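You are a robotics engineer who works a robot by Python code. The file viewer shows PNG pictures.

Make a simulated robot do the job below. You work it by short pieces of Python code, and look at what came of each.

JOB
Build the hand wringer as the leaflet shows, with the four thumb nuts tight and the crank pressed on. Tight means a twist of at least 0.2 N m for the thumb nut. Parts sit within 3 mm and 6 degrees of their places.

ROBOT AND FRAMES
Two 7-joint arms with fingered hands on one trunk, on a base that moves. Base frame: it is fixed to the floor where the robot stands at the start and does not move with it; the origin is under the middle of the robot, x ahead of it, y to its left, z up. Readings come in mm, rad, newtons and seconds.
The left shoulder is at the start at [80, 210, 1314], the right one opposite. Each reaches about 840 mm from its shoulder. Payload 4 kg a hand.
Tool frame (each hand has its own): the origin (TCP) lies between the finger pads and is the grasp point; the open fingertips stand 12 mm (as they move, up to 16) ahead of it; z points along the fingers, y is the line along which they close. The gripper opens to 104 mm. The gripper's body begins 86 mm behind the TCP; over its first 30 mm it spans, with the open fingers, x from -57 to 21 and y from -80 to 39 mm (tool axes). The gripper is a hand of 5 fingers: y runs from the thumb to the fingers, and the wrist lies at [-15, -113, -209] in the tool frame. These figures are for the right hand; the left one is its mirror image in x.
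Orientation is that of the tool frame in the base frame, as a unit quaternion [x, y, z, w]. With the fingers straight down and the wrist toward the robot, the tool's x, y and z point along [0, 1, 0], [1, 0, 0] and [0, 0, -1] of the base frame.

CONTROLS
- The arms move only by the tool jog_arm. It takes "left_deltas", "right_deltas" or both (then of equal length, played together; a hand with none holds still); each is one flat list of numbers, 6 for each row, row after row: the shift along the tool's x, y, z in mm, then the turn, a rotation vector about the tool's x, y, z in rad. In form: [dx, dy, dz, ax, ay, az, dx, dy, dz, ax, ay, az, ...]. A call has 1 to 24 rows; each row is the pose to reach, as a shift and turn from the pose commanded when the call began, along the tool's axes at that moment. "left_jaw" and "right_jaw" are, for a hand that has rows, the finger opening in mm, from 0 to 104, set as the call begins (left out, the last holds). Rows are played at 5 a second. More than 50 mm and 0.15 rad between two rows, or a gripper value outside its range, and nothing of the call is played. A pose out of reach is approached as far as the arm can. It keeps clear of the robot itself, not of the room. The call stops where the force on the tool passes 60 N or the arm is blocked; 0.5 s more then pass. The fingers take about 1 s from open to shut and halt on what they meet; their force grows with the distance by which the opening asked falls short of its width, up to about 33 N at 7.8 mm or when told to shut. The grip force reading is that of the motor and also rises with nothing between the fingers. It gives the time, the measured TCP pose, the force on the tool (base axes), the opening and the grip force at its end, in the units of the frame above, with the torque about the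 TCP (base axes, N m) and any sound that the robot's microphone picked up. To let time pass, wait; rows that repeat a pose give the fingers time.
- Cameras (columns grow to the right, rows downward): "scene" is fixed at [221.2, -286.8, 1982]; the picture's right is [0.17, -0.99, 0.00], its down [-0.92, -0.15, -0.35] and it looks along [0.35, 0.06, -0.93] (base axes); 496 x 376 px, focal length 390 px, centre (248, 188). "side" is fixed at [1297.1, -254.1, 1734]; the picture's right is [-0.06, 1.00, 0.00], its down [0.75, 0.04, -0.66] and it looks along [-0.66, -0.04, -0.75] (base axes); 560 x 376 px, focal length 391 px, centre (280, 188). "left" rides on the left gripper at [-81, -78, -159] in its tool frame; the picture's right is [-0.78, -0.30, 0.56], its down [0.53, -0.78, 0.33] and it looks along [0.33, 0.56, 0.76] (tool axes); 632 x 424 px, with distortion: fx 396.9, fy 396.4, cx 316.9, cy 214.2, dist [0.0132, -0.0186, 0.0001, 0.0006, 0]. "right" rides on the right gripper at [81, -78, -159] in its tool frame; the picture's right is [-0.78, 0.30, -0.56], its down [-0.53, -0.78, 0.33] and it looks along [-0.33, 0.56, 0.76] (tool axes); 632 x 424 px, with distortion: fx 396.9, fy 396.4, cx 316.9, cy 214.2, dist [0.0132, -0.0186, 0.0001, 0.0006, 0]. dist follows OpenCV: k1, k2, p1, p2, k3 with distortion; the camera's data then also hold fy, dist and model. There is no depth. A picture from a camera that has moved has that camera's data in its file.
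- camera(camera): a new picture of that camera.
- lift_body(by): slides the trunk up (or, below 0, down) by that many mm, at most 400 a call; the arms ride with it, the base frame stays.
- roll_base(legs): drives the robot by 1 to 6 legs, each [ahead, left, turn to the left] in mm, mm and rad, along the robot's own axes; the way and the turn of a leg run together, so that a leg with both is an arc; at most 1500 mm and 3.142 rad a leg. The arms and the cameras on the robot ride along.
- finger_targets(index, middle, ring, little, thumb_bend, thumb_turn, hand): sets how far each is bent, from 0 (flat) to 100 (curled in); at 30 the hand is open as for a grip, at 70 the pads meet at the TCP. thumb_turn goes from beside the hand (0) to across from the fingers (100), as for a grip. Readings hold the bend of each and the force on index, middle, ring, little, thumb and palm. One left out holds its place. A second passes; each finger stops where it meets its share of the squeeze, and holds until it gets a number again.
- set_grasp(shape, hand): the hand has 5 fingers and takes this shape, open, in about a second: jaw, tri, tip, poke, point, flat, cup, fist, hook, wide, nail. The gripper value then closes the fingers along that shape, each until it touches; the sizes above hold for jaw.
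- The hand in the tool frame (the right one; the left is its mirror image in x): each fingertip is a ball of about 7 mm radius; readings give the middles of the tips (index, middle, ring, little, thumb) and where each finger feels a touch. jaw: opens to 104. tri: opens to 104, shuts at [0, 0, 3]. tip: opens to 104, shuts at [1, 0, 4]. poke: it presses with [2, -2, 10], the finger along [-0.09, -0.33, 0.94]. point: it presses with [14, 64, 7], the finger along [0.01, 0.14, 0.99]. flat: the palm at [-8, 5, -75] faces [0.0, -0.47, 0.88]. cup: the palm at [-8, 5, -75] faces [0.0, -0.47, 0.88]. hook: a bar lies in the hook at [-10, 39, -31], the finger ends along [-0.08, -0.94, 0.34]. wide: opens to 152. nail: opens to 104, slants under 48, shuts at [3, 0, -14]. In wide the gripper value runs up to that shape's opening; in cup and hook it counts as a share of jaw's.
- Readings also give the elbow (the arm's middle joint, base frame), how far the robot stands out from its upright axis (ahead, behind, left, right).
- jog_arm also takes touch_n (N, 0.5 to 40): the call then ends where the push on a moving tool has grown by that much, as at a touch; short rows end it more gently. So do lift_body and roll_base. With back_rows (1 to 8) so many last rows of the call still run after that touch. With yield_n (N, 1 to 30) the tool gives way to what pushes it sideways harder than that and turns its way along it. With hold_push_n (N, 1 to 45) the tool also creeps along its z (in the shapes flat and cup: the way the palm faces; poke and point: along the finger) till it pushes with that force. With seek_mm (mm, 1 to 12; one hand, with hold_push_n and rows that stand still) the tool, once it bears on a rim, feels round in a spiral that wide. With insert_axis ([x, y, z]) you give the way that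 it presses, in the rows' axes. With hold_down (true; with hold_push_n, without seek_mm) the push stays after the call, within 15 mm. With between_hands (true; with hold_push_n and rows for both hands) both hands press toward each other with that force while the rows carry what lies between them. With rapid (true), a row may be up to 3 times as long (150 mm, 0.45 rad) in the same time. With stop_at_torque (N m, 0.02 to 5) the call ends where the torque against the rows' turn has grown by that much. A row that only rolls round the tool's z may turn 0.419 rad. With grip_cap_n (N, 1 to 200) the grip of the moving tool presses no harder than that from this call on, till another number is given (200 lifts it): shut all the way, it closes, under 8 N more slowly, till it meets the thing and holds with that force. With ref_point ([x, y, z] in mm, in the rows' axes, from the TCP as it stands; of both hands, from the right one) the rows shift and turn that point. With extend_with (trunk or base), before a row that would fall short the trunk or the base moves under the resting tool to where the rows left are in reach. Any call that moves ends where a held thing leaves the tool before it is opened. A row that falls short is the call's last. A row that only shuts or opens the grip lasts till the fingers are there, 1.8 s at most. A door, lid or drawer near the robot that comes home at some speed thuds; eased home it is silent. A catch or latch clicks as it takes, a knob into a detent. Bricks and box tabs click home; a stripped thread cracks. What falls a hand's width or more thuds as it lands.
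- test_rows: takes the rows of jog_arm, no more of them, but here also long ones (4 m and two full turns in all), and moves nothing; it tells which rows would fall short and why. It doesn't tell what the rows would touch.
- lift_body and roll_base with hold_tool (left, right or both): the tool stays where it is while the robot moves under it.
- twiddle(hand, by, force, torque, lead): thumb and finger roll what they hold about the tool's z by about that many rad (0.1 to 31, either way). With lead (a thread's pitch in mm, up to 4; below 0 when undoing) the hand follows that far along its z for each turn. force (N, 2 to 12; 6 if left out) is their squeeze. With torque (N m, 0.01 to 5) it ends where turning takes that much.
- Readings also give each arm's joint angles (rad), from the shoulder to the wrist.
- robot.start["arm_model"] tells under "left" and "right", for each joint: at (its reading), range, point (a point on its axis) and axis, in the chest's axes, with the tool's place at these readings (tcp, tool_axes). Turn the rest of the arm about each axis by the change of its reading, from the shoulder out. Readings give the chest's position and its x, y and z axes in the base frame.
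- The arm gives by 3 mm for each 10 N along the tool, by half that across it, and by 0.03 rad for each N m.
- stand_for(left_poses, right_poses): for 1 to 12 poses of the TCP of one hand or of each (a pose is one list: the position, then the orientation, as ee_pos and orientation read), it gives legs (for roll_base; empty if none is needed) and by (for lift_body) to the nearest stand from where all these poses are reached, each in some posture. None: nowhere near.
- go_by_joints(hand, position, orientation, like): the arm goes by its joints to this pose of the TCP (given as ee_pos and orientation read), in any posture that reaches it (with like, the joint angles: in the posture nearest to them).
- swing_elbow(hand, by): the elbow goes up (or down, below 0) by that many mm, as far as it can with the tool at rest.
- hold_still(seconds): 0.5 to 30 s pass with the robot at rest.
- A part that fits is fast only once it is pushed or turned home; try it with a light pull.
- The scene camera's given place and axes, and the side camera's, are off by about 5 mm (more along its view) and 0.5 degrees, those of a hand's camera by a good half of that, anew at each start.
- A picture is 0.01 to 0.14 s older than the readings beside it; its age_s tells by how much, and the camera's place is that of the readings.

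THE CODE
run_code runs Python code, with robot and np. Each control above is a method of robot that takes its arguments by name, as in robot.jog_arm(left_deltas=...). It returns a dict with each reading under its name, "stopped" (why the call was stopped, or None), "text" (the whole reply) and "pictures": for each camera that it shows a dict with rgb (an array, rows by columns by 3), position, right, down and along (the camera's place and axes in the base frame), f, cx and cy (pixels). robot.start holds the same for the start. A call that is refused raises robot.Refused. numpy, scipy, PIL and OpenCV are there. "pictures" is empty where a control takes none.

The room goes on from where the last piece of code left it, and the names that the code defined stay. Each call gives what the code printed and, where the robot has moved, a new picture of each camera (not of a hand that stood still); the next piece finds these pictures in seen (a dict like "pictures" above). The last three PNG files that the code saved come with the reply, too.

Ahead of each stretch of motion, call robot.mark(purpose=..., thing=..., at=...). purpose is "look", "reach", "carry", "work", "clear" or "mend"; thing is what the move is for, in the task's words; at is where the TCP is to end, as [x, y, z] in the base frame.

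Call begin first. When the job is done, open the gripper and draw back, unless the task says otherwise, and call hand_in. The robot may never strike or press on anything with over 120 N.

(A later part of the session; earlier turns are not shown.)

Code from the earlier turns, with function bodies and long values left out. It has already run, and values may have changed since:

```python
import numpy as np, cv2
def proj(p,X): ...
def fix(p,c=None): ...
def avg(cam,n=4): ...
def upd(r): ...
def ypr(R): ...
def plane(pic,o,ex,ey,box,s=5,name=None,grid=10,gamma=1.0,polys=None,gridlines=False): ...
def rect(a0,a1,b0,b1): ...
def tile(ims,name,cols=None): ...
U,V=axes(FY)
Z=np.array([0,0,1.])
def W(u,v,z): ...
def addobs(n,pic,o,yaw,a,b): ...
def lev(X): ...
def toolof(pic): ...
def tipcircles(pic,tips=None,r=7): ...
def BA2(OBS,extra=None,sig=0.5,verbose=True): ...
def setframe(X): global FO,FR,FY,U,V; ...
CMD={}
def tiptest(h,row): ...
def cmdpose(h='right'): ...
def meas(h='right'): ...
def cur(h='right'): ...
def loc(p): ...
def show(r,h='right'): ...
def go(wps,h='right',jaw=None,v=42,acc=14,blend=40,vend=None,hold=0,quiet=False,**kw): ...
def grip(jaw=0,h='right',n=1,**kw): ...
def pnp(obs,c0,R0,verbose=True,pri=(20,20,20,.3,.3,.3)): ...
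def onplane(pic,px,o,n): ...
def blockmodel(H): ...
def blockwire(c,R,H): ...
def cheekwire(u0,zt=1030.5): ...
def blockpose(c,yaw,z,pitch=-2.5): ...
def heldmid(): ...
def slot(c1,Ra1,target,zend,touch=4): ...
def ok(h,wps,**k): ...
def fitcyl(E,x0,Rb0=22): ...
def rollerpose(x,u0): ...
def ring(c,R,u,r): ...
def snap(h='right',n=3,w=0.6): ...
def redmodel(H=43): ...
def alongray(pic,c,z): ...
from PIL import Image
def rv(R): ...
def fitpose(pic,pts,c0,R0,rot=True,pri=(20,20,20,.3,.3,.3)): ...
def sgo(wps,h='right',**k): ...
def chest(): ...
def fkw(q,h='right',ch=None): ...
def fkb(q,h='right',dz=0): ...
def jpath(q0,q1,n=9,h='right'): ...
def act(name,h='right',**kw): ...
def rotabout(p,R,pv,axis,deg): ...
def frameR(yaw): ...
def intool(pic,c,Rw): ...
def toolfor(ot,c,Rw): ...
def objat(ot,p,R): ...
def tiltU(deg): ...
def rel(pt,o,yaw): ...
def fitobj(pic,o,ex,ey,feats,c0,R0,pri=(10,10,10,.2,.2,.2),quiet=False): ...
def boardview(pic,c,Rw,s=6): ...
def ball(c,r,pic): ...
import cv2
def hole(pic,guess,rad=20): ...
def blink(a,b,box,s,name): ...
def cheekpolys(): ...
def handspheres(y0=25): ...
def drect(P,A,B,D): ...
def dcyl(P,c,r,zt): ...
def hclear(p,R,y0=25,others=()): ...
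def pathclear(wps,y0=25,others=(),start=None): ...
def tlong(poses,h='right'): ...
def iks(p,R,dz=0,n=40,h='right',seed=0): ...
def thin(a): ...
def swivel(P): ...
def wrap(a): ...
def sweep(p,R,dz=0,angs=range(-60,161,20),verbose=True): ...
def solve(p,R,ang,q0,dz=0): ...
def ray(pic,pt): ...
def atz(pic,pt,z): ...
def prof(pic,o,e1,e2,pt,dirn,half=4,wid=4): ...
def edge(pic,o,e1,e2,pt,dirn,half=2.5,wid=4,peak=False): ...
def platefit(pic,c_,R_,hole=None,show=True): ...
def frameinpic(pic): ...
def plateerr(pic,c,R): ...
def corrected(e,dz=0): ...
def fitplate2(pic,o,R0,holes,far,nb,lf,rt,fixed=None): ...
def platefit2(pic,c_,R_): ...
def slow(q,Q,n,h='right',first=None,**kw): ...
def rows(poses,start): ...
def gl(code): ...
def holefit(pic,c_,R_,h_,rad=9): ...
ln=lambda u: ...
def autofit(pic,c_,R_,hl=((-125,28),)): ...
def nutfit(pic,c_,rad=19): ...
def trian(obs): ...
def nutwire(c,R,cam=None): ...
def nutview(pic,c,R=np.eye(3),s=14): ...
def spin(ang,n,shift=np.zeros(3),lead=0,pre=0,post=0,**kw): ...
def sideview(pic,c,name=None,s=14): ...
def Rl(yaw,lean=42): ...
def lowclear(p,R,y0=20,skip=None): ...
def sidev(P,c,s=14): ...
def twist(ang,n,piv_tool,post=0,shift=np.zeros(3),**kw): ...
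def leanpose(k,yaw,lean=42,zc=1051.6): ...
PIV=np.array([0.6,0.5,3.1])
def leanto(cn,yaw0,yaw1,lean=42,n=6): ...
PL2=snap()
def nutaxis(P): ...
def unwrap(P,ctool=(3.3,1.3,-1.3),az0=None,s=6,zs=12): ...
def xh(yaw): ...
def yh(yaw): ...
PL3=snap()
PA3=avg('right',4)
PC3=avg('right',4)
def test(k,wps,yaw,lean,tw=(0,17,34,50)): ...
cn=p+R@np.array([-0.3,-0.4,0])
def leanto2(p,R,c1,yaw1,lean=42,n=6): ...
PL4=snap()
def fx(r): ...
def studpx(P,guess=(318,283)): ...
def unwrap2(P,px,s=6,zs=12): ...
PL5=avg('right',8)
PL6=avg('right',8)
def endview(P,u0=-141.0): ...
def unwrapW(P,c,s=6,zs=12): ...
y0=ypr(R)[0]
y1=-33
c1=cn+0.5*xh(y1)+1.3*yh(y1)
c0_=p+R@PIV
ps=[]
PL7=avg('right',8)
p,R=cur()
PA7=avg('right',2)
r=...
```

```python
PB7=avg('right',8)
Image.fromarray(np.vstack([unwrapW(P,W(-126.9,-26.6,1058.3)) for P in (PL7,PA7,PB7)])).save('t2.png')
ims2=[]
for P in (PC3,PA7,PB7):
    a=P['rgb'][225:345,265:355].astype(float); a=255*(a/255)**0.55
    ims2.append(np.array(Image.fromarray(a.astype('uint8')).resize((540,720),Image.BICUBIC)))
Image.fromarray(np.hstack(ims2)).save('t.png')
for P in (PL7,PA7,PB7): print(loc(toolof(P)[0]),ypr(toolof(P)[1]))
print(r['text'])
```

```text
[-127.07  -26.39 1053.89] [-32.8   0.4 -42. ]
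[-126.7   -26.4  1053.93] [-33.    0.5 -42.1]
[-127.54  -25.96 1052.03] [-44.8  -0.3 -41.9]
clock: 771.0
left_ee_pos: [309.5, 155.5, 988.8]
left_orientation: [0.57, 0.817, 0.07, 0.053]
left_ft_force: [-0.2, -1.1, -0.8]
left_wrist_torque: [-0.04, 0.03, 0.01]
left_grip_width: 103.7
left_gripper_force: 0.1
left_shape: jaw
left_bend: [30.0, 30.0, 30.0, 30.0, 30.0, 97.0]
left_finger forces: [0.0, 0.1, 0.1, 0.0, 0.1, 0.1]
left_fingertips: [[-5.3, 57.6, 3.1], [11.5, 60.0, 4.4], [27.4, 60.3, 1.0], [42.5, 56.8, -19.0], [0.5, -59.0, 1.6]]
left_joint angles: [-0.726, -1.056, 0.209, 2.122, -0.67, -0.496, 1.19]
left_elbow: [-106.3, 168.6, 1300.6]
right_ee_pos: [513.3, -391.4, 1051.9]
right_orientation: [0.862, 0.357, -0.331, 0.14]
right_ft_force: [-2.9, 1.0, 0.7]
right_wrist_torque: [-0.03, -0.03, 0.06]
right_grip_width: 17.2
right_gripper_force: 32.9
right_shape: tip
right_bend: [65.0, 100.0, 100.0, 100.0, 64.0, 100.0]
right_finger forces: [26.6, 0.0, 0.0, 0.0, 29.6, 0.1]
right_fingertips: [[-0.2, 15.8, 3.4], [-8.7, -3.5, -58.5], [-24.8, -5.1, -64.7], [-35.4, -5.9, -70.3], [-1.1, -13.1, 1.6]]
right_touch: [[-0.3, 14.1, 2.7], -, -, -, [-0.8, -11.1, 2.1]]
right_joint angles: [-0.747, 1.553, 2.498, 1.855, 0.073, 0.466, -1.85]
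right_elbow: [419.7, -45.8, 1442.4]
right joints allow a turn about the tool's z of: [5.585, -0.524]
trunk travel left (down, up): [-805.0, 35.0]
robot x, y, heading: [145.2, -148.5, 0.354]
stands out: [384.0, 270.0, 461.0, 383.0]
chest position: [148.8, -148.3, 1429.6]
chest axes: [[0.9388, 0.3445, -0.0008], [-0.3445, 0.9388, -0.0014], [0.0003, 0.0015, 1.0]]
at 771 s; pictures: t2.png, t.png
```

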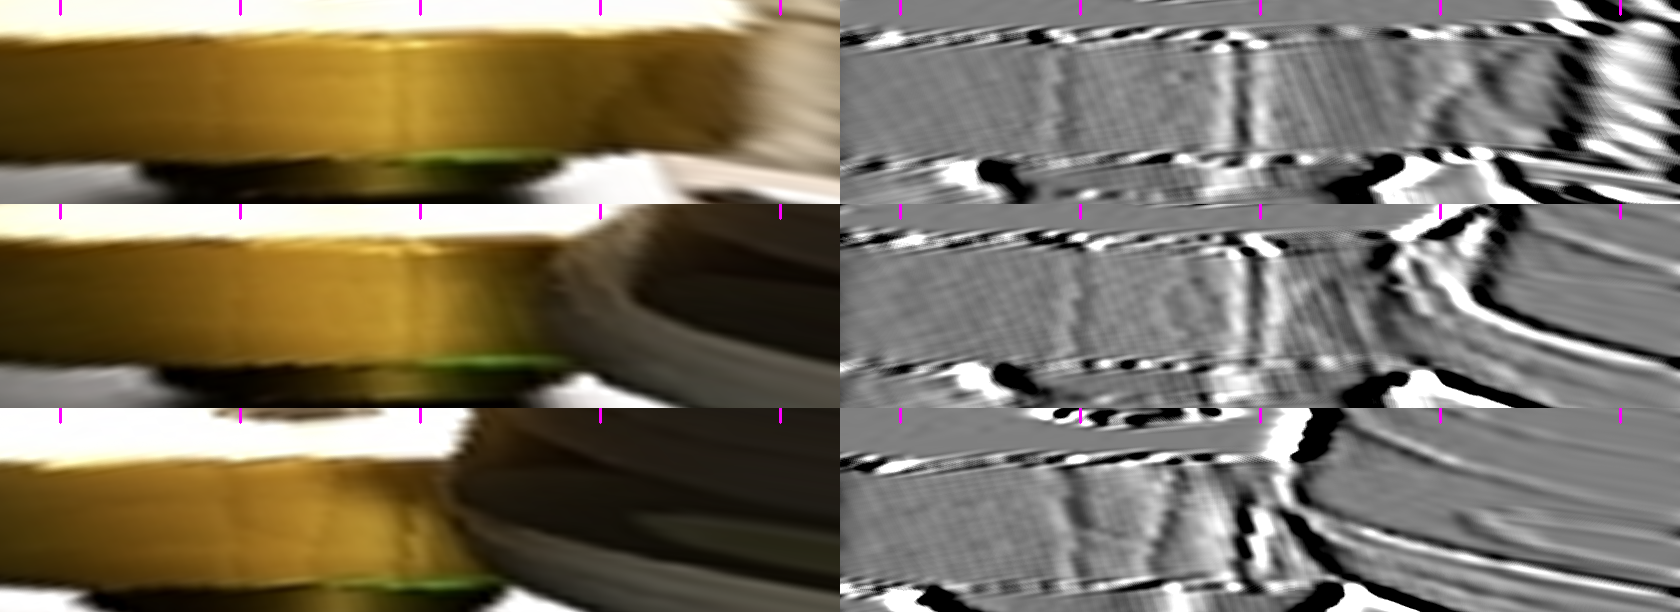

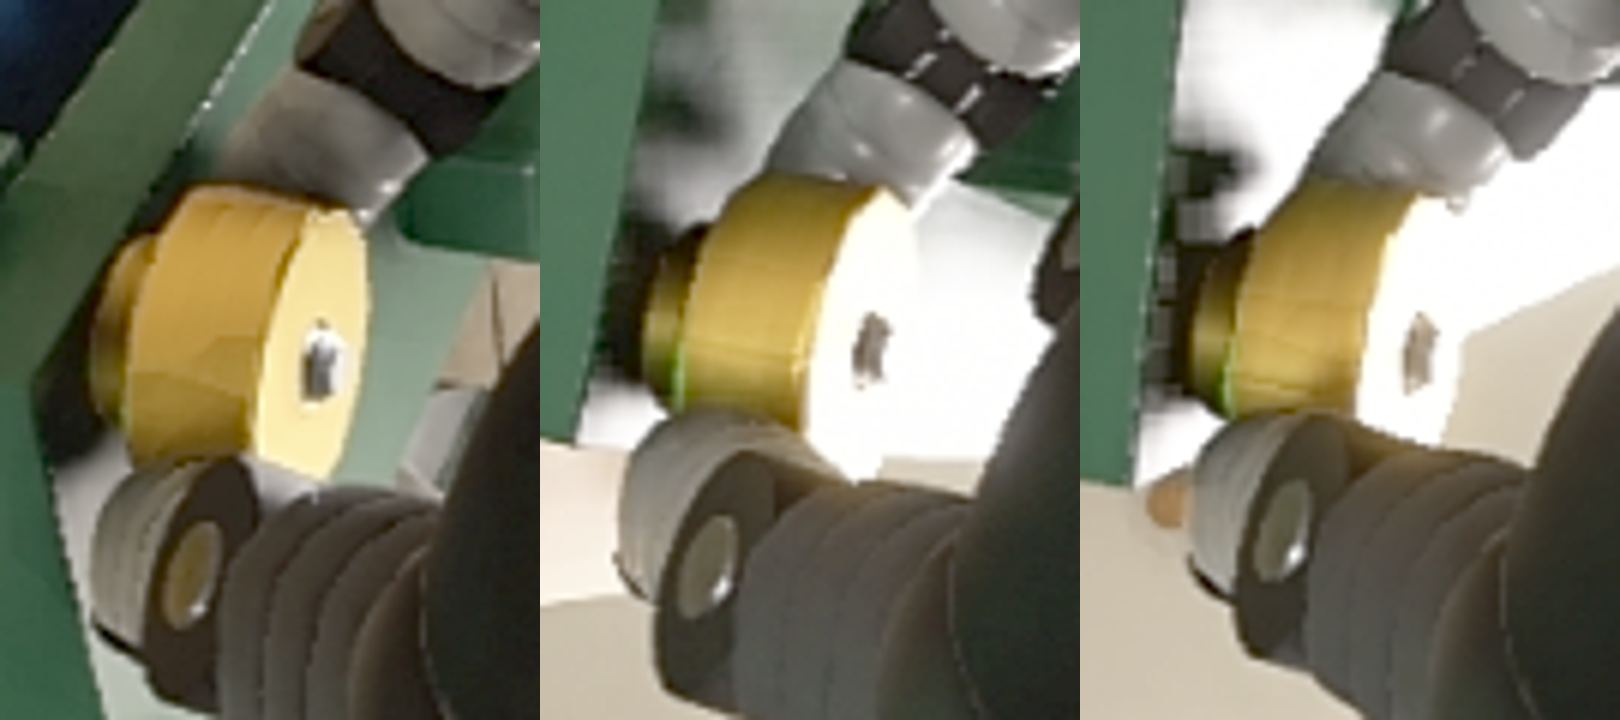

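```python
r=twist(np.radians(10),5,(0.4,0.8,3.1),post=1,shift=-0.4*yh(-50),stop_at_torque=0.26)
print(r['right_touch'],fx(r),loc(cur()[0]))
PC7=avg('right',8)
Image.fromarray(np.vstack([unwrapW(P,W(-126.9,-26.6,1058.3)) for P in (PA7,PB7,PC7)])).save('t2.png')
ims2=[]
for P in (PA7,PB7,PC7):
    a=P['rgb'][225:345,265:355].astype(float); a=255*(a/255)**0.55
    ims2.append(np.array(Image.fromarray(a.astype('uint8')).resize((540,720),Image.BICUBIC)))
Image.fromarray(np.hstack(ims2)).save('t.png')
```

```text
t 772.9 stopped: None []
pos [-127.4   -24.03 1052.6 ] [-54.5  -0.5 -41.9] F [1.7, 0.9, 0.4] T [-0.04, -0.06, 0.2] w 16.0 [29.9, 0.0, 0.0, 0.0, 29.5, 0.1] [1.2, 12.8, 1.7] [-3.1, -12.6, 1.8]
[[1.0, 13.2, 1.9], None, None, None, [-1.4, -12.1, 1.7]] (np.float64(1.9), np.float64(0.3)) [-126.85  -25.38 1052.2 ]
at 773 s; pictures: scene, right, side, t2.png, t.png
```

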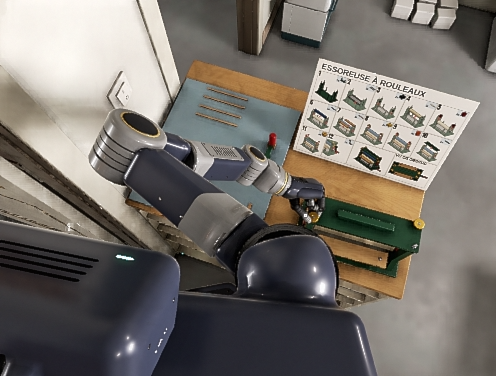

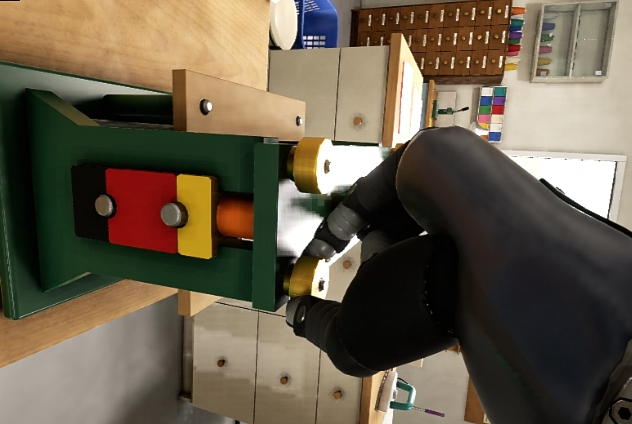

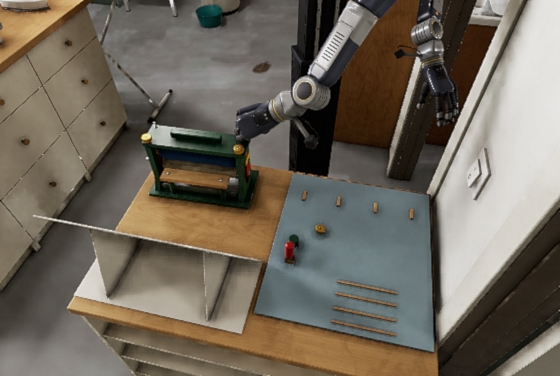

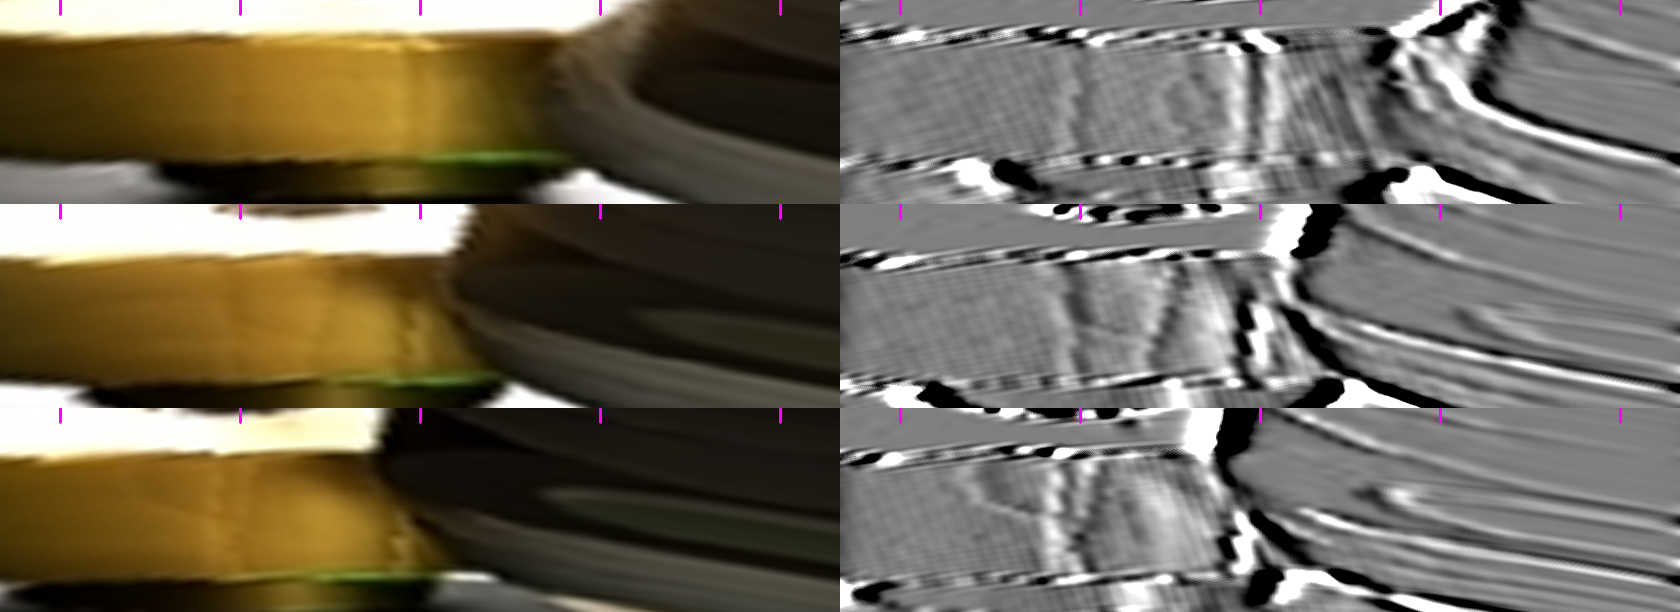

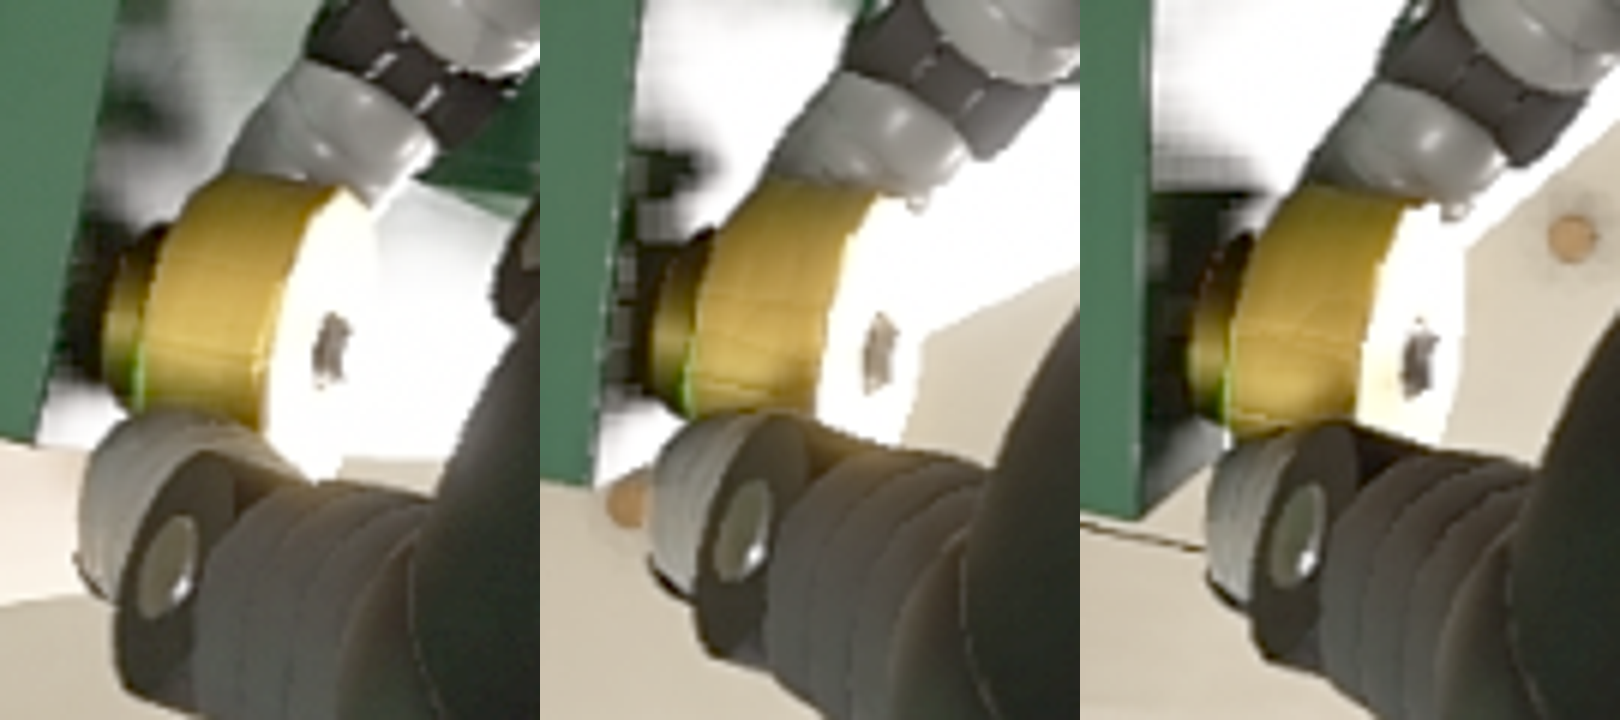

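```python
r=twist(np.radians(7),3,(0.4,0.4,3.1),post=0,stop_at_torque=0.14)
print(r['right_touch'],fx(r),loc(cur()[0]))
PD7=avg('right',8)
Image.fromarray(np.vstack([unwrapW(P,W(-126.9,-26.6,1058.3)) for P in (PB7,PC7,PD7)])).save('t2.png')
```

```text
t 774.0 stopped: None []
pos [-126.6   -26.56 1052.5 ] [-62.1  -0.6 -41.8] F [1.4, -1.5, 0.5] T [-0.03, -0.08, 0.22] w 16.0 [32.9, 0.1, 0.1, 0.0, 31.4, 0.0] [1.2, 12.8, 1.7] [-3.1, -12.6, 1.8]
[[1.0, 13.4, 2.0], None, None, None, [-2.7, -13.1, 0.9]] (np.float64(0.5), np.float64(2.0)) [-126.68  -25.26 1052.2 ]
at 774 s; pictures: scene, right, side, t2.png
```

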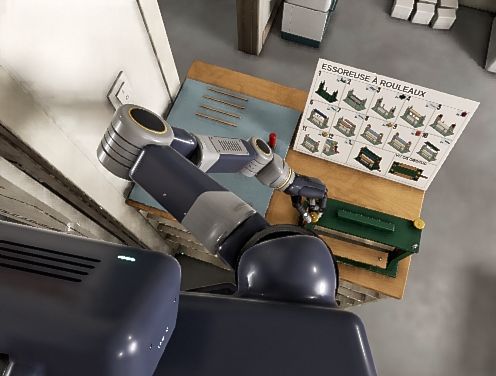

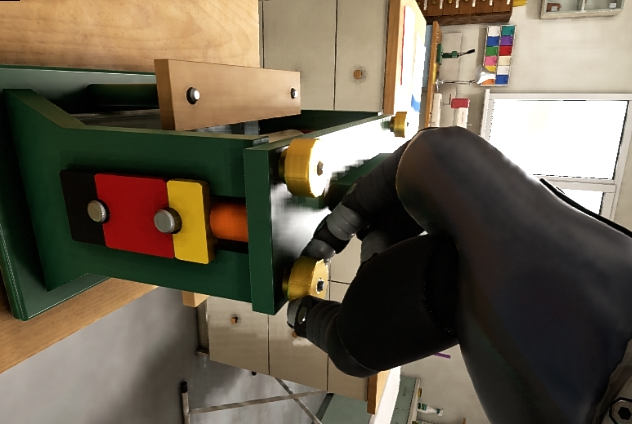

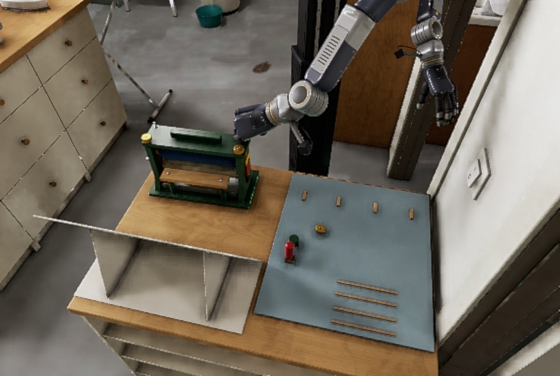

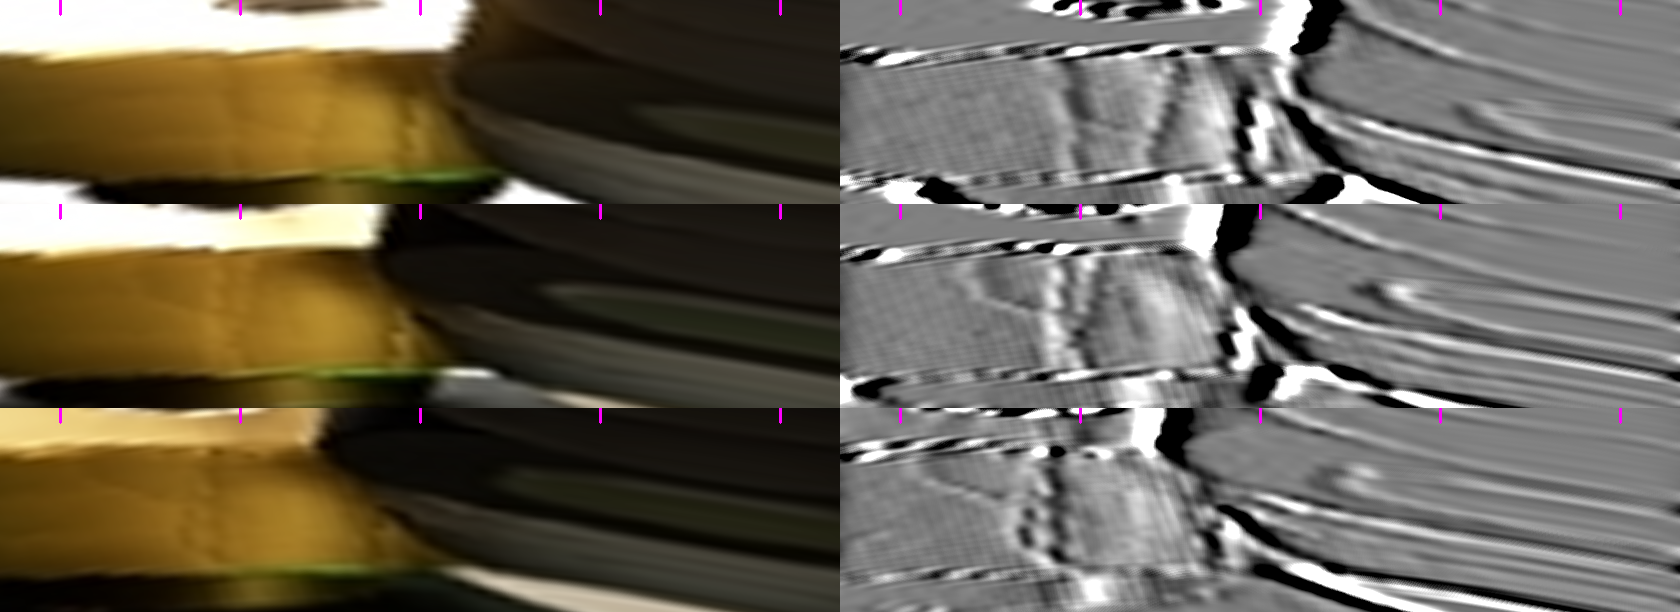

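```python
p,R=cur(); print(tlong([(p,Rl(-70)),(p,Rl(-80)),(p,Rl(-90))])[:24])
r=twist(np.radians(14),5,(0.4,0.4,3.1),post=0,stop_at_torque=0.11)
print(r['right_touch'],fx(r),loc(cur()[0]))
PE7=avg('right',8)
def unwrapW(P,c,s=6,zs=12,a0=-10):
    pf=fix(P); az=np.arange(a0,a0+140,1/s); zz=np.arange(3,-14,-1/zs); A,Zz=np.meshgrid(np.radians(az),zz)
    Pw=c+np.dstack([12.8*np.cos(A),12.8*np.sin(A),Zz])
    q=proj(pf,Pw.reshape(-1,3)).reshape(*A.shape,2).astype('float32')
    im=cv2.remap(P['rgb'].astype('float32'),q[...,0],q[...,1],cv2.INTER_CUBIC)
    g=im[...,:2].mean(2); gx=g-cv2.GaussianBlur(g,(0,0),sigmaX=18,sigmaY=0.1)
    out=np.hstack([np.clip(im,0,255),np.dstack([np.clip(128+12*gx,0,255)]*3)]).astype('uint8').copy()
    for a in range(-180,361,30):
        if a0<a<a0+140:
            for o in (0,im.shape[1]): cv2.line(out,(int((a-a0)*s)+o,0),(int((a-a0)*s)+o,14),(255,0,255),2); cv2.putText(out,str(a),(int((a-a0)*s)+o+3,12),0,0.5,(255,0,255))
    return out
Image.fromarray(np.vstack([unwrapW(P,W(-126.9,-26.6,1058.3)) for P in (PC7,PD7,PE7)])).save('t2.png')
```

```text
every row is in reach
ri
t 775.5 stopped: None []
pos [-126.34  -26.22 1053.  ] [-75.9  -0.4 -41.8] F [-0.7, -1.6, -0.2] T [-0.08, -0.09, 0.11] w 13.7 [25.2, 0.1, 0.0, 0.0, 24.9, 0.0] [0.8, 12.8, 3.6] [-5.0, -11.8, 2.0]
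[[0.6, 13.6, 3.5], None, None, None, [-5.6, -11.8, 0.4]] (np.float64(-1.1), np.float64(1.4)) [-126.45  -25.   1052.15]
at 776 s; pictures: scene, right, side, t2.png
```

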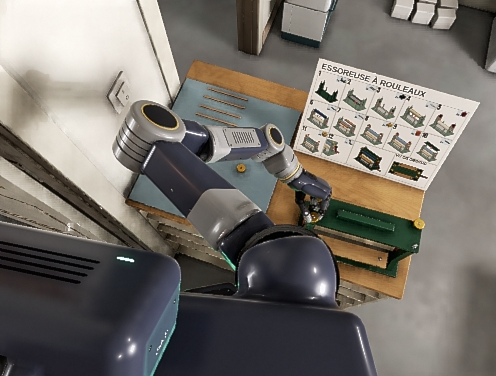

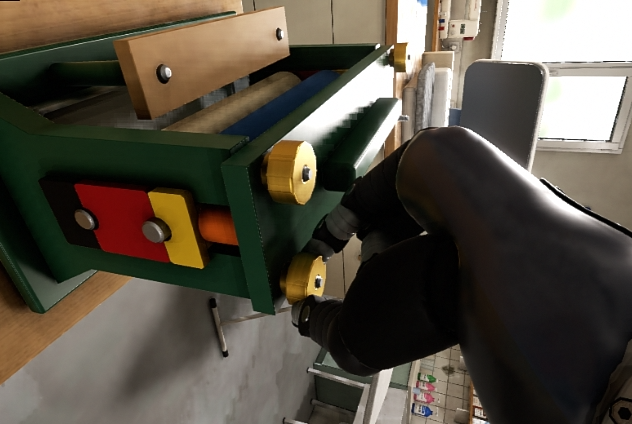

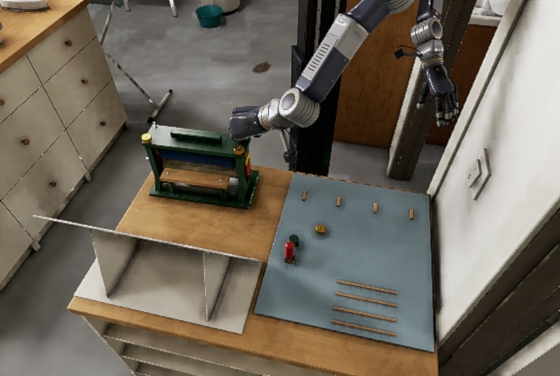

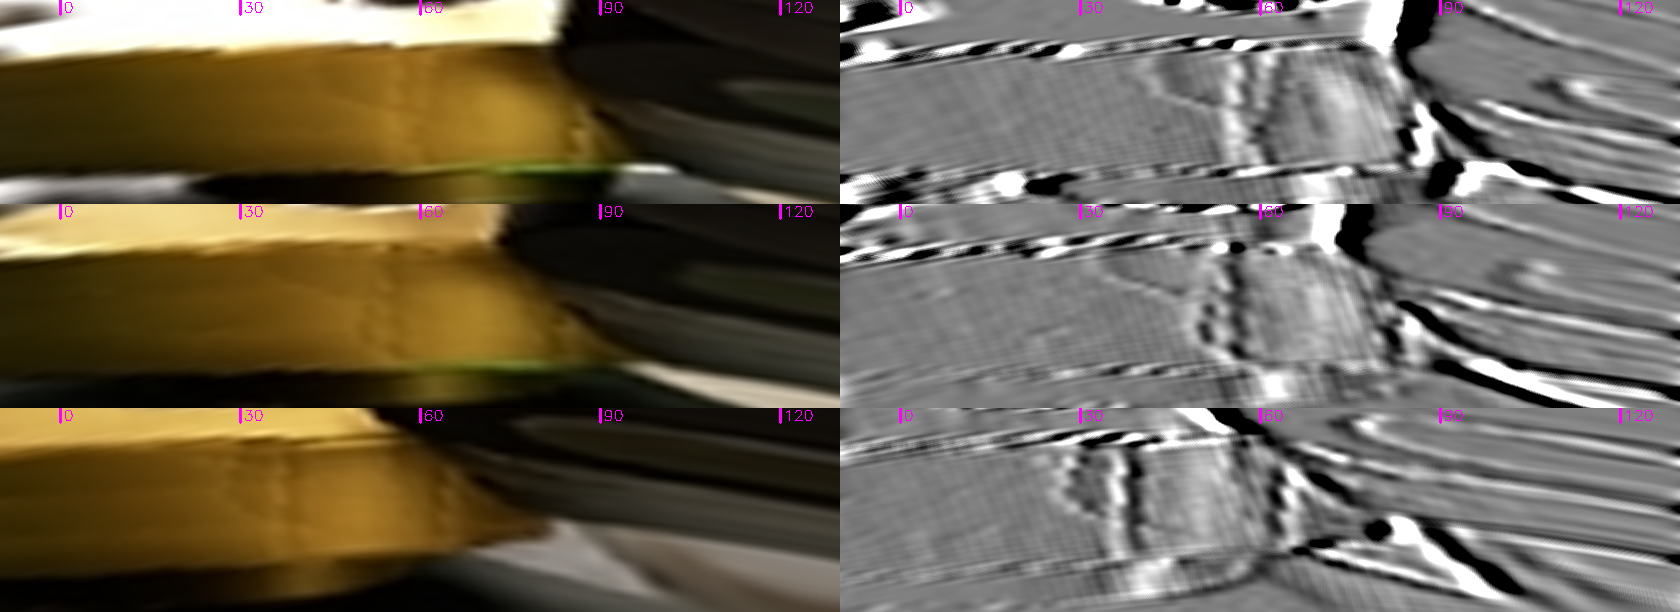

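```python
p,R=cur()
for lean in (42,55,65,72):
    for y1 in (-13,-45,-70):
        c1=cn+0.5*xh(y1)+1.0*yh(y1); c1[2]=1050.0
        ps=[(c1-Rl(y,lean)@PIV,Rl(y,lean)) for y in (y1,y1-15,y1-30,y1-45)]
        print(lean,y1,[lowclear(*x,y0=19,skip='NL')[:3].astype(int).tolist() for x in ps],int(min(hclear(*x)[0] for x in ps)),tlong(ps)[:90].replace('\n',' '))
print(handspheres(19).round(0))
```

```text
42 -13 [[-1, 45, 7], [-1, 40, 3], [-1, 36, 3], [-1, 33, 5]] 257 every row is in reach right fingertips at the last pose, as now bent (base frame): [[518.0
42 -45 [[-1, 35, 3], [-1, 32, 6], [-1, 26, 13], [-1, 20, 21]] 183 every row is in reach right fingertips at the last pose, as now bent (base frame): [[512.0
42 -70 [[-1, 27, 11], [-1, 22, 18], [-1, 16, 19], [-1, 13, 10]] 157 every row is in reach right fingertips at the last pose, as now bent (base frame): [[506.0
55 -13 [[0, 45, 7], [0, 40, 1], [0, 36, -3], [0, 33, -1]] 231 every row is in reach right fingertips at the last pose, as now bent (base frame): [[518.0
55 -45 [[0, 35, -3], [0, 32, 0], [0, 27, 5], [0, 19, 14]] 153 every row is in reach right fingertips at the last pose, as now bent (base frame): [[511.0
55 -70 [[0, 29, 3], [0, 21, 11], [0, 13, 12], [0, 7, 1]] 127 every row is in reach right fingertips at the last pose, as now bent (base frame): [[506.0
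65 -13 [[0, 45, 8], [0, 40, 0], [0, 36, -6], [0, 33, -6]] 215 every row is in reach right fingertips at the last pose, as now bent (base frame): [[518.0
65 -45 [[0, 35, -7], [0, 32, -5], [0, 28, -1], [0, 18, 7]] 135 every row is in reach right fingertips at the last pose, as now bent (base frame): [[511.0
65 -70 [[0, 30, -3], [0, 21, 5], [0, 10, 8], [0, 2, -4]] 109 every row is in reach right fingertips at the last pose, as now bent (base frame): [[506.0
72 -13 [[0, 45, 8], [0, 40, 1], [0, 36, -9], [0, 33, -9]] 204 every row is in reach right fingertips at the last pose, as now bent (base frame): [[518.0
72 -45 [[0, 35, -9], [0, 32, -9], [0, 28, -6], [0, 19, 2]] 125 every row is in reach right fingertips at the last pose, as now bent (base frame): [[511.0
72 -70 [[0, 30, -7], [0, 22, -1], [0, 10, 6], [0, -1, -8]] 99 every row is in reach right fingertips at the last pose, as now bent (base frame): [[506.0
[[   9.   19.    4.    8.]
 [   9.   22.   -3.    8.]
 [   9.   25.  -11.    9.]
 [   9.   28.  -18.    9.]
 [   9.   28.  -18.    9.]
 [   9.   30.  -26.    9.]
 [   9.   32.  -34.   10.]
 [   9.   34.  -42.   10.]
 [   9.   34.  -42.   10.]
 [   9.   31.  -56.   11.]
 [   9.   27.  -71.   12.]
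 [   9.   24.  -85.   13.]
 [  -8.   19.    4.    8.]
 [  -8.   22.   -3.    8.]
 [  -8.   25.  -11.    9.]
 [  -8.   28.  -18.    9.]
 [  -8.   28.  -18.    9.]
 [  -8.   30.  -26.    9.]
 [  -8.   32.  -34.   10.]
 [  -8.   34.  -42.   10.]
 [  -8.   34.  -42.   10.]
 [  -8.   31.  -56.   11.]
 [  -8.   27.  -71.   12.]
 [  -8.   24.  -85.   13.]
 [ -28.   27.  -40.   10.]
 [ -27.   16.  -45.    9.]
 [ -26.    4.  -50.    9.]
 [ -25.   -7.  -55.    8.]
 [ -28.   27.  -40.   10.]
 [ -28.   25.  -55.   11.]
 [ -28.   24.  -70.   12.]
 [ -28.   22.  -85.   13.]
 [ -44.   20.  -50.   10.]
 [ -42.   11.  -55.    9.]
 [ -39.    1.  -59.    9.]
 [ -37.   -8.  -64.    8.]
 [ -44.   20.  -50.   10.]
 [ -45.   18.  -63.   11.]
 [ -45.   16.  -75.   12.]
 [ -46.   14.  -88.   13.]
 [   0.  -19.    3.    8.]
 [   0.  -22.   -4.    9.]
 [   1.  -25.  -11.   10.]
 [   1.  -28.  -18.   11.]
 [   1.  -28.  -18.   11.]
 [   2.  -32.  -28.   13.]
 [   2.  -35.  -38.   15.]
 [   3.  -39.  -48.   17.]
 [   3.  -39.  -48.   17.]
 [   3.  -43.  -62.   20.]
 [   3.  -48.  -76.   22.]
 [   3.  -52.  -90.   25.]
 [ -37.   15.  -95.   21.]
 [ -37.    0. -104.   22.]
 [ -37.  -15. -113.   22.]
 [ -37.  -30. -122.   23.]
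 [ -37.  -45. -131.   23.]
 [ -37.  -60. -140.   24.]
 [ -18.   15.  -95.   21.]
 [ -18.    0. -104.   22.]
 [ -18.  -15. -113.   22.]
 [ -18.  -30. -122.   23.]
 [ -18.  -45. -131.   23.]
 [ -18.  -60. -140.   24.]
 [   1.   15.  -95.   21.]
 [   1.    0. -104.   22.]
 [   1.  -15. -113.   22.]
 [   1.  -30. -122.   23.]
 [   1.  -45. -131.   23.]
 [   1.  -60. -140.   24.]
 [ -15.  -60. -150.   38.]
 [ -15.  -78. -170.   40.]
 [ -15.  -95. -189.   43.]
 [ -15. -113. -209.   45.]
 [  10.  -70. -150.   12.]
 [  34.  -73. -153.   13.]
 [  57.  -75. -156.   13.]
 [  81.  -78. -159.   14.]
 [  81.  -78. -159.   28.]]
at 776 s; pictures: scene, side
```

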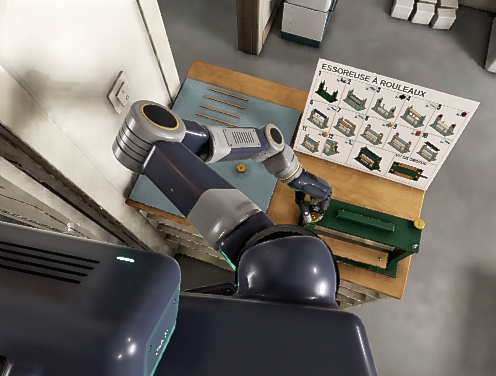

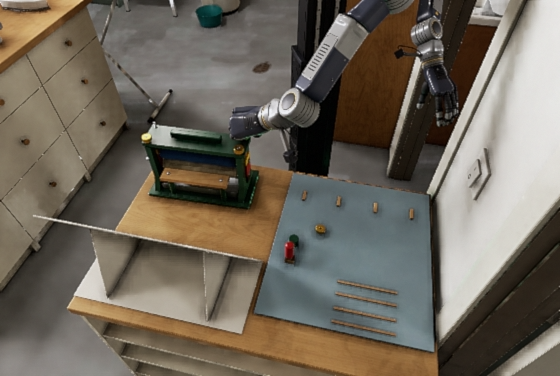

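```python
names=['PA','PB','PC','PA2','PB2','PE2','PA3','PB3','PC3','PA4','PB4','PC4','PA7','PB7','PD7']
ims2=[]
for n_ in names:
    P=globals()[n_]
    a=P['rgb'][225:340,270:350].astype(float); a=255*(a/255)**0.55
    im=np.array(Image.fromarray(a.astype('uint8')).resize((320,460),Image.BICUBIC))
    for yy in (240,260,300,320): cv2.line(im,(0,(yy-225)*4),(319,(yy-225)*4),(255,0,255),1)
    cv2.putText(im,n_,(5,20),0,0.7,(0,255,255),2); ims2.append(im)
Image.fromarray(np.vstack([np.hstack(ims2[:6]),np.hstack(ims2[6:12]),np.hstack(ims2[12:]+[ims2[0]*0]*3)])).save('t.png')
```

```text
at 776 s; pictures: t.png
```

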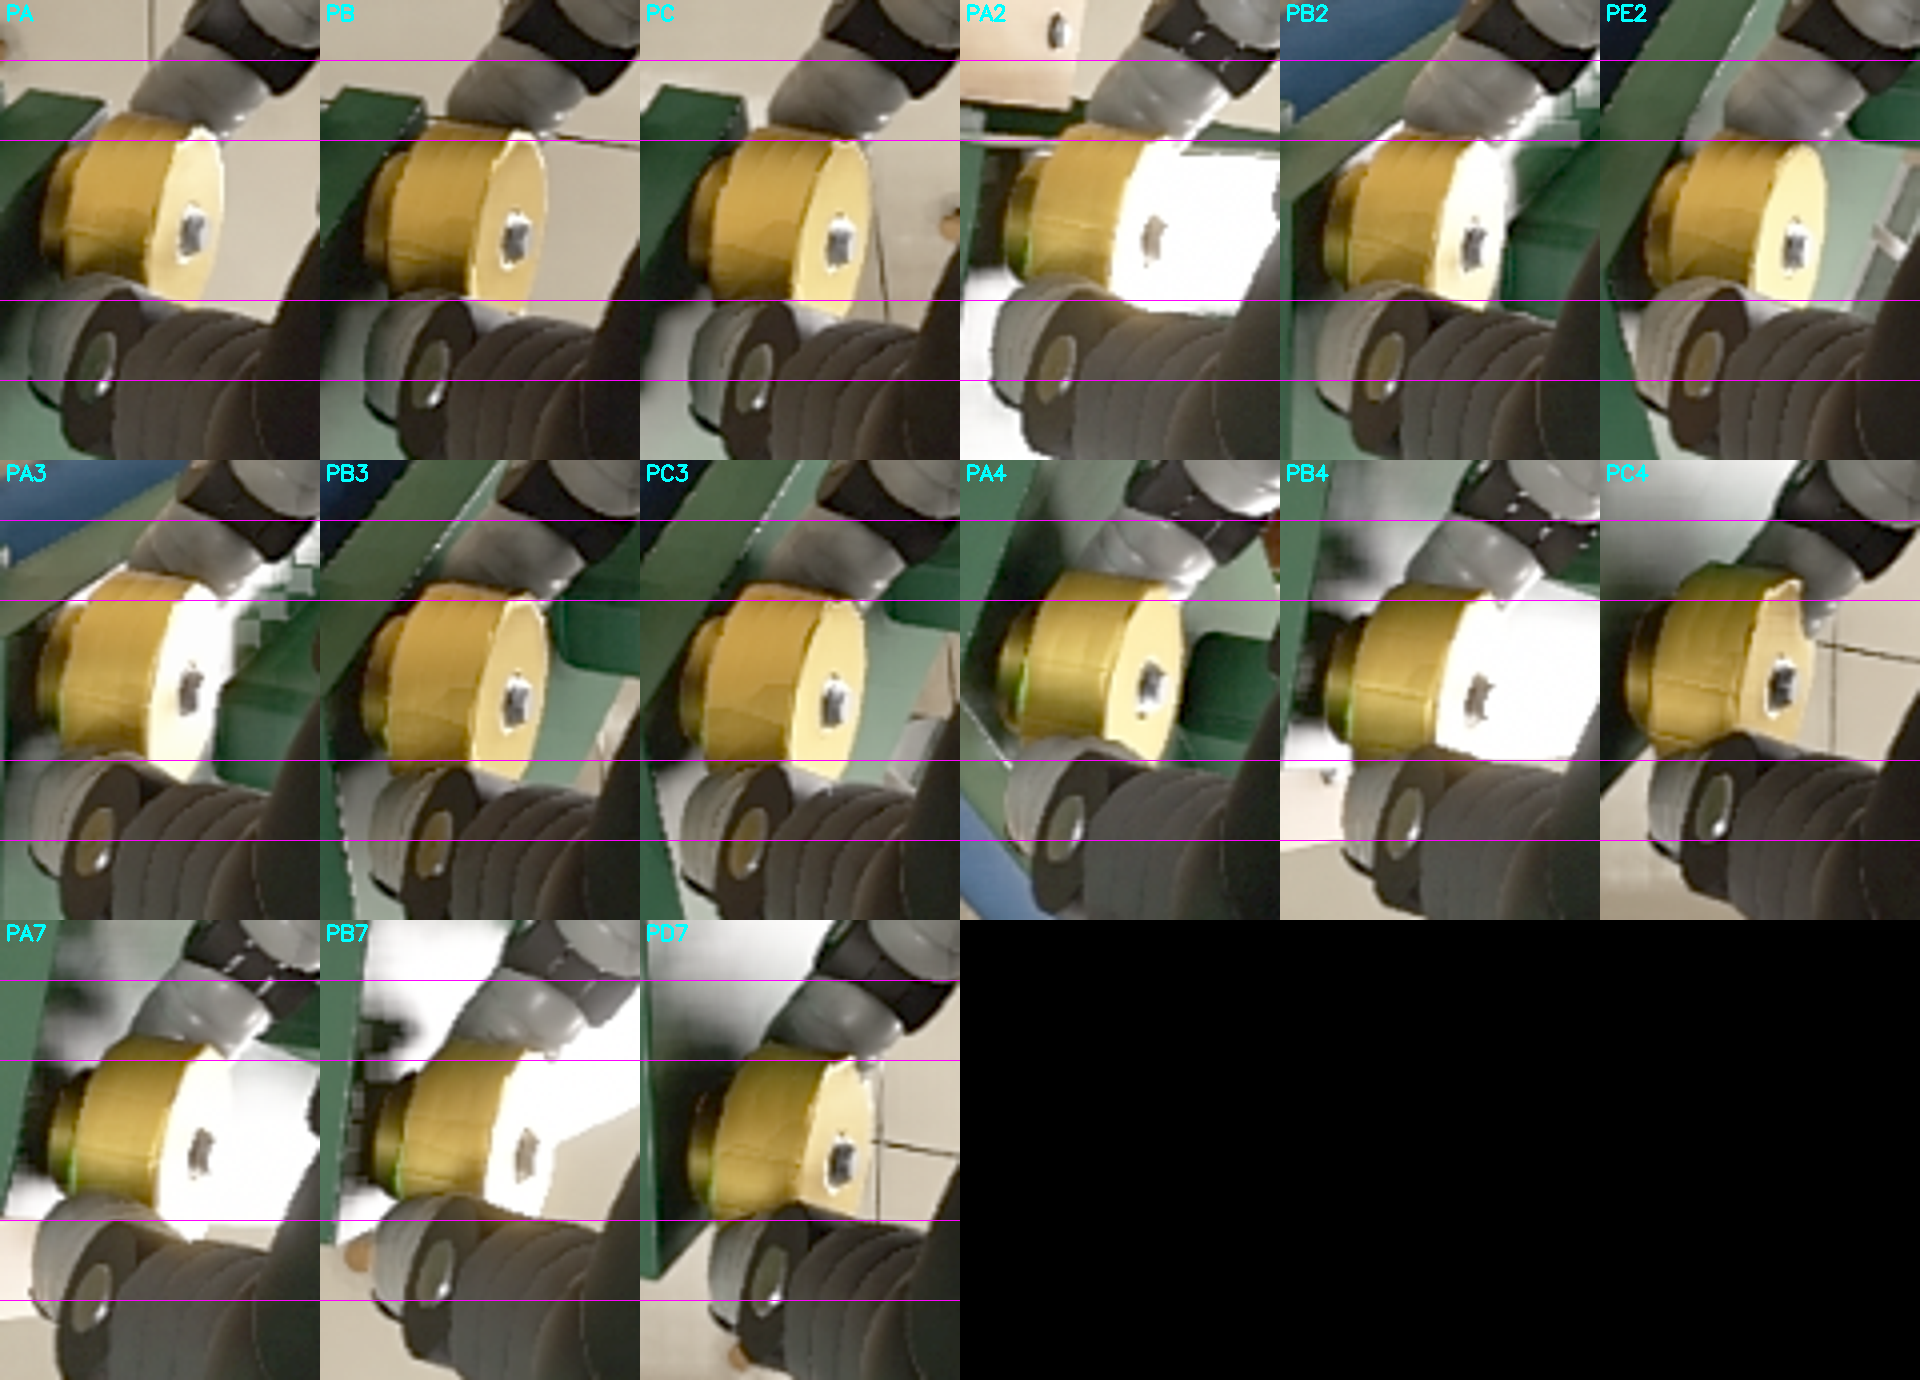

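```python
p,R=cur()
robot.mark(purpose='mend',thing='thumb nut',at=[float(x) for x in p])
r=grip(32,n=1)
y0=ypr(R)[0]; y1=-76; L1=57
nutc=W(-126.5,-26.6,1050.6)
Q1=Rl(y1,L1); q1=nutc+1.1*xh(y1)-0.3*yh(y1)+np.array([0,0,2.0])
ps=[(p+(q1-p)*t,Rl(y0+(y1-y0)*t,42+(L1-42)*t)) for t in (0.33,0.67,1)]
print([lowclear(*x,y0=23,skip='NL')[:3] for x in ps],tlong(ps+[(q1,Rl(y1-a,L1)) for a in (10,20,30)])[:24])
r=robot.jog_arm(right_deltas=rows(ps,(p,R)),touch_n=6); upd(r); CMD.clear(); print(r['stopped'])
print(loc(meas()[0]),loc(q1),ypr(meas()[1]),r['right_ft_force'],r['right_wrist_torque'],r['right_finger forces'],r['right_elbow'])
PL8=avg('right',8); print(loc(toolof(PL8)[0]),loc(fix(PL8)['position']))
def nutsview(P,cs):
    ims=[]
    for c in cs:
        cam=fix(P)['position']; d=c-cam; d[2]=0; d/=np.linalg.norm(d); e1=np.cross(d,Z)
        print('right of view (u,v)',(e1@U).round(2),(e1@V).round(2),'dist',np.linalg.norm(c-cam).round(1))
        ims.append(plane(P,c,e1,Z,(-30,30,-12,26),s=14,gamma=0.6,grid=2,polys=[rect(-13,13,4,16),rect(-3,3,0,18)]))
    return ims
tile(nutsview(PL8,[W(-126,-27.5,1042),W(-126,28.5,1042)]),'t.png')
tile([endview(PL8)],'t2.png')
```

```text
t 777.4 | cmd [ 512.62 -392.24 1052.15] loc [-126.45  -25.   1052.15] ypr [-76.   0. -42.] read-cmd [-0.73  0.64  0.55] [0.01 0.04 0.16] 
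    F [-0.4, -0.1, 0.0] T [0.0, 0.0, 0.03] w 33.0 ff [0.1, 0.0, 0.0, 0.0, 0.1, 0.0] elbow [478.4, -85.0, 1433.5]
    tips [[-0.4, 23.3, 3.5], [-9.4, -2.3, -47.2], [-25.6, -7.2, -54.7], [-36.6, -7.4, -62.2], [-0.8, -23.9, 2.8]] [57.0, 93.0, 95.0, 96.0, 57.0, 100.0]
[array([-1., 23., 11.]), array([-0., 23.,  9.]), array([ 0., 24.,  6.])] every row is in reach
ri
None
[-128.03  -25.51 1052.  ] [-127.17  -25.68 1052.6 ] [-76.    0.1 -57.2] [-0.2, 0.1, 0.0] [-0.03, 0.02, 0.01] [0.0, 0.0, 0.0, 0.0, 0.0, 0.1] [481.1, -92.3, 1378.1]
[-127.44  -24.6  1052.61] [-264.57  109.43 1072.31]
right of view (u,v) -0.7 -0.71 dist 197.2
right of view (u,v) -0.5 -0.86 dist 163.3
at 778 s; pictures: scene, right, side, t.png, t2.png
```

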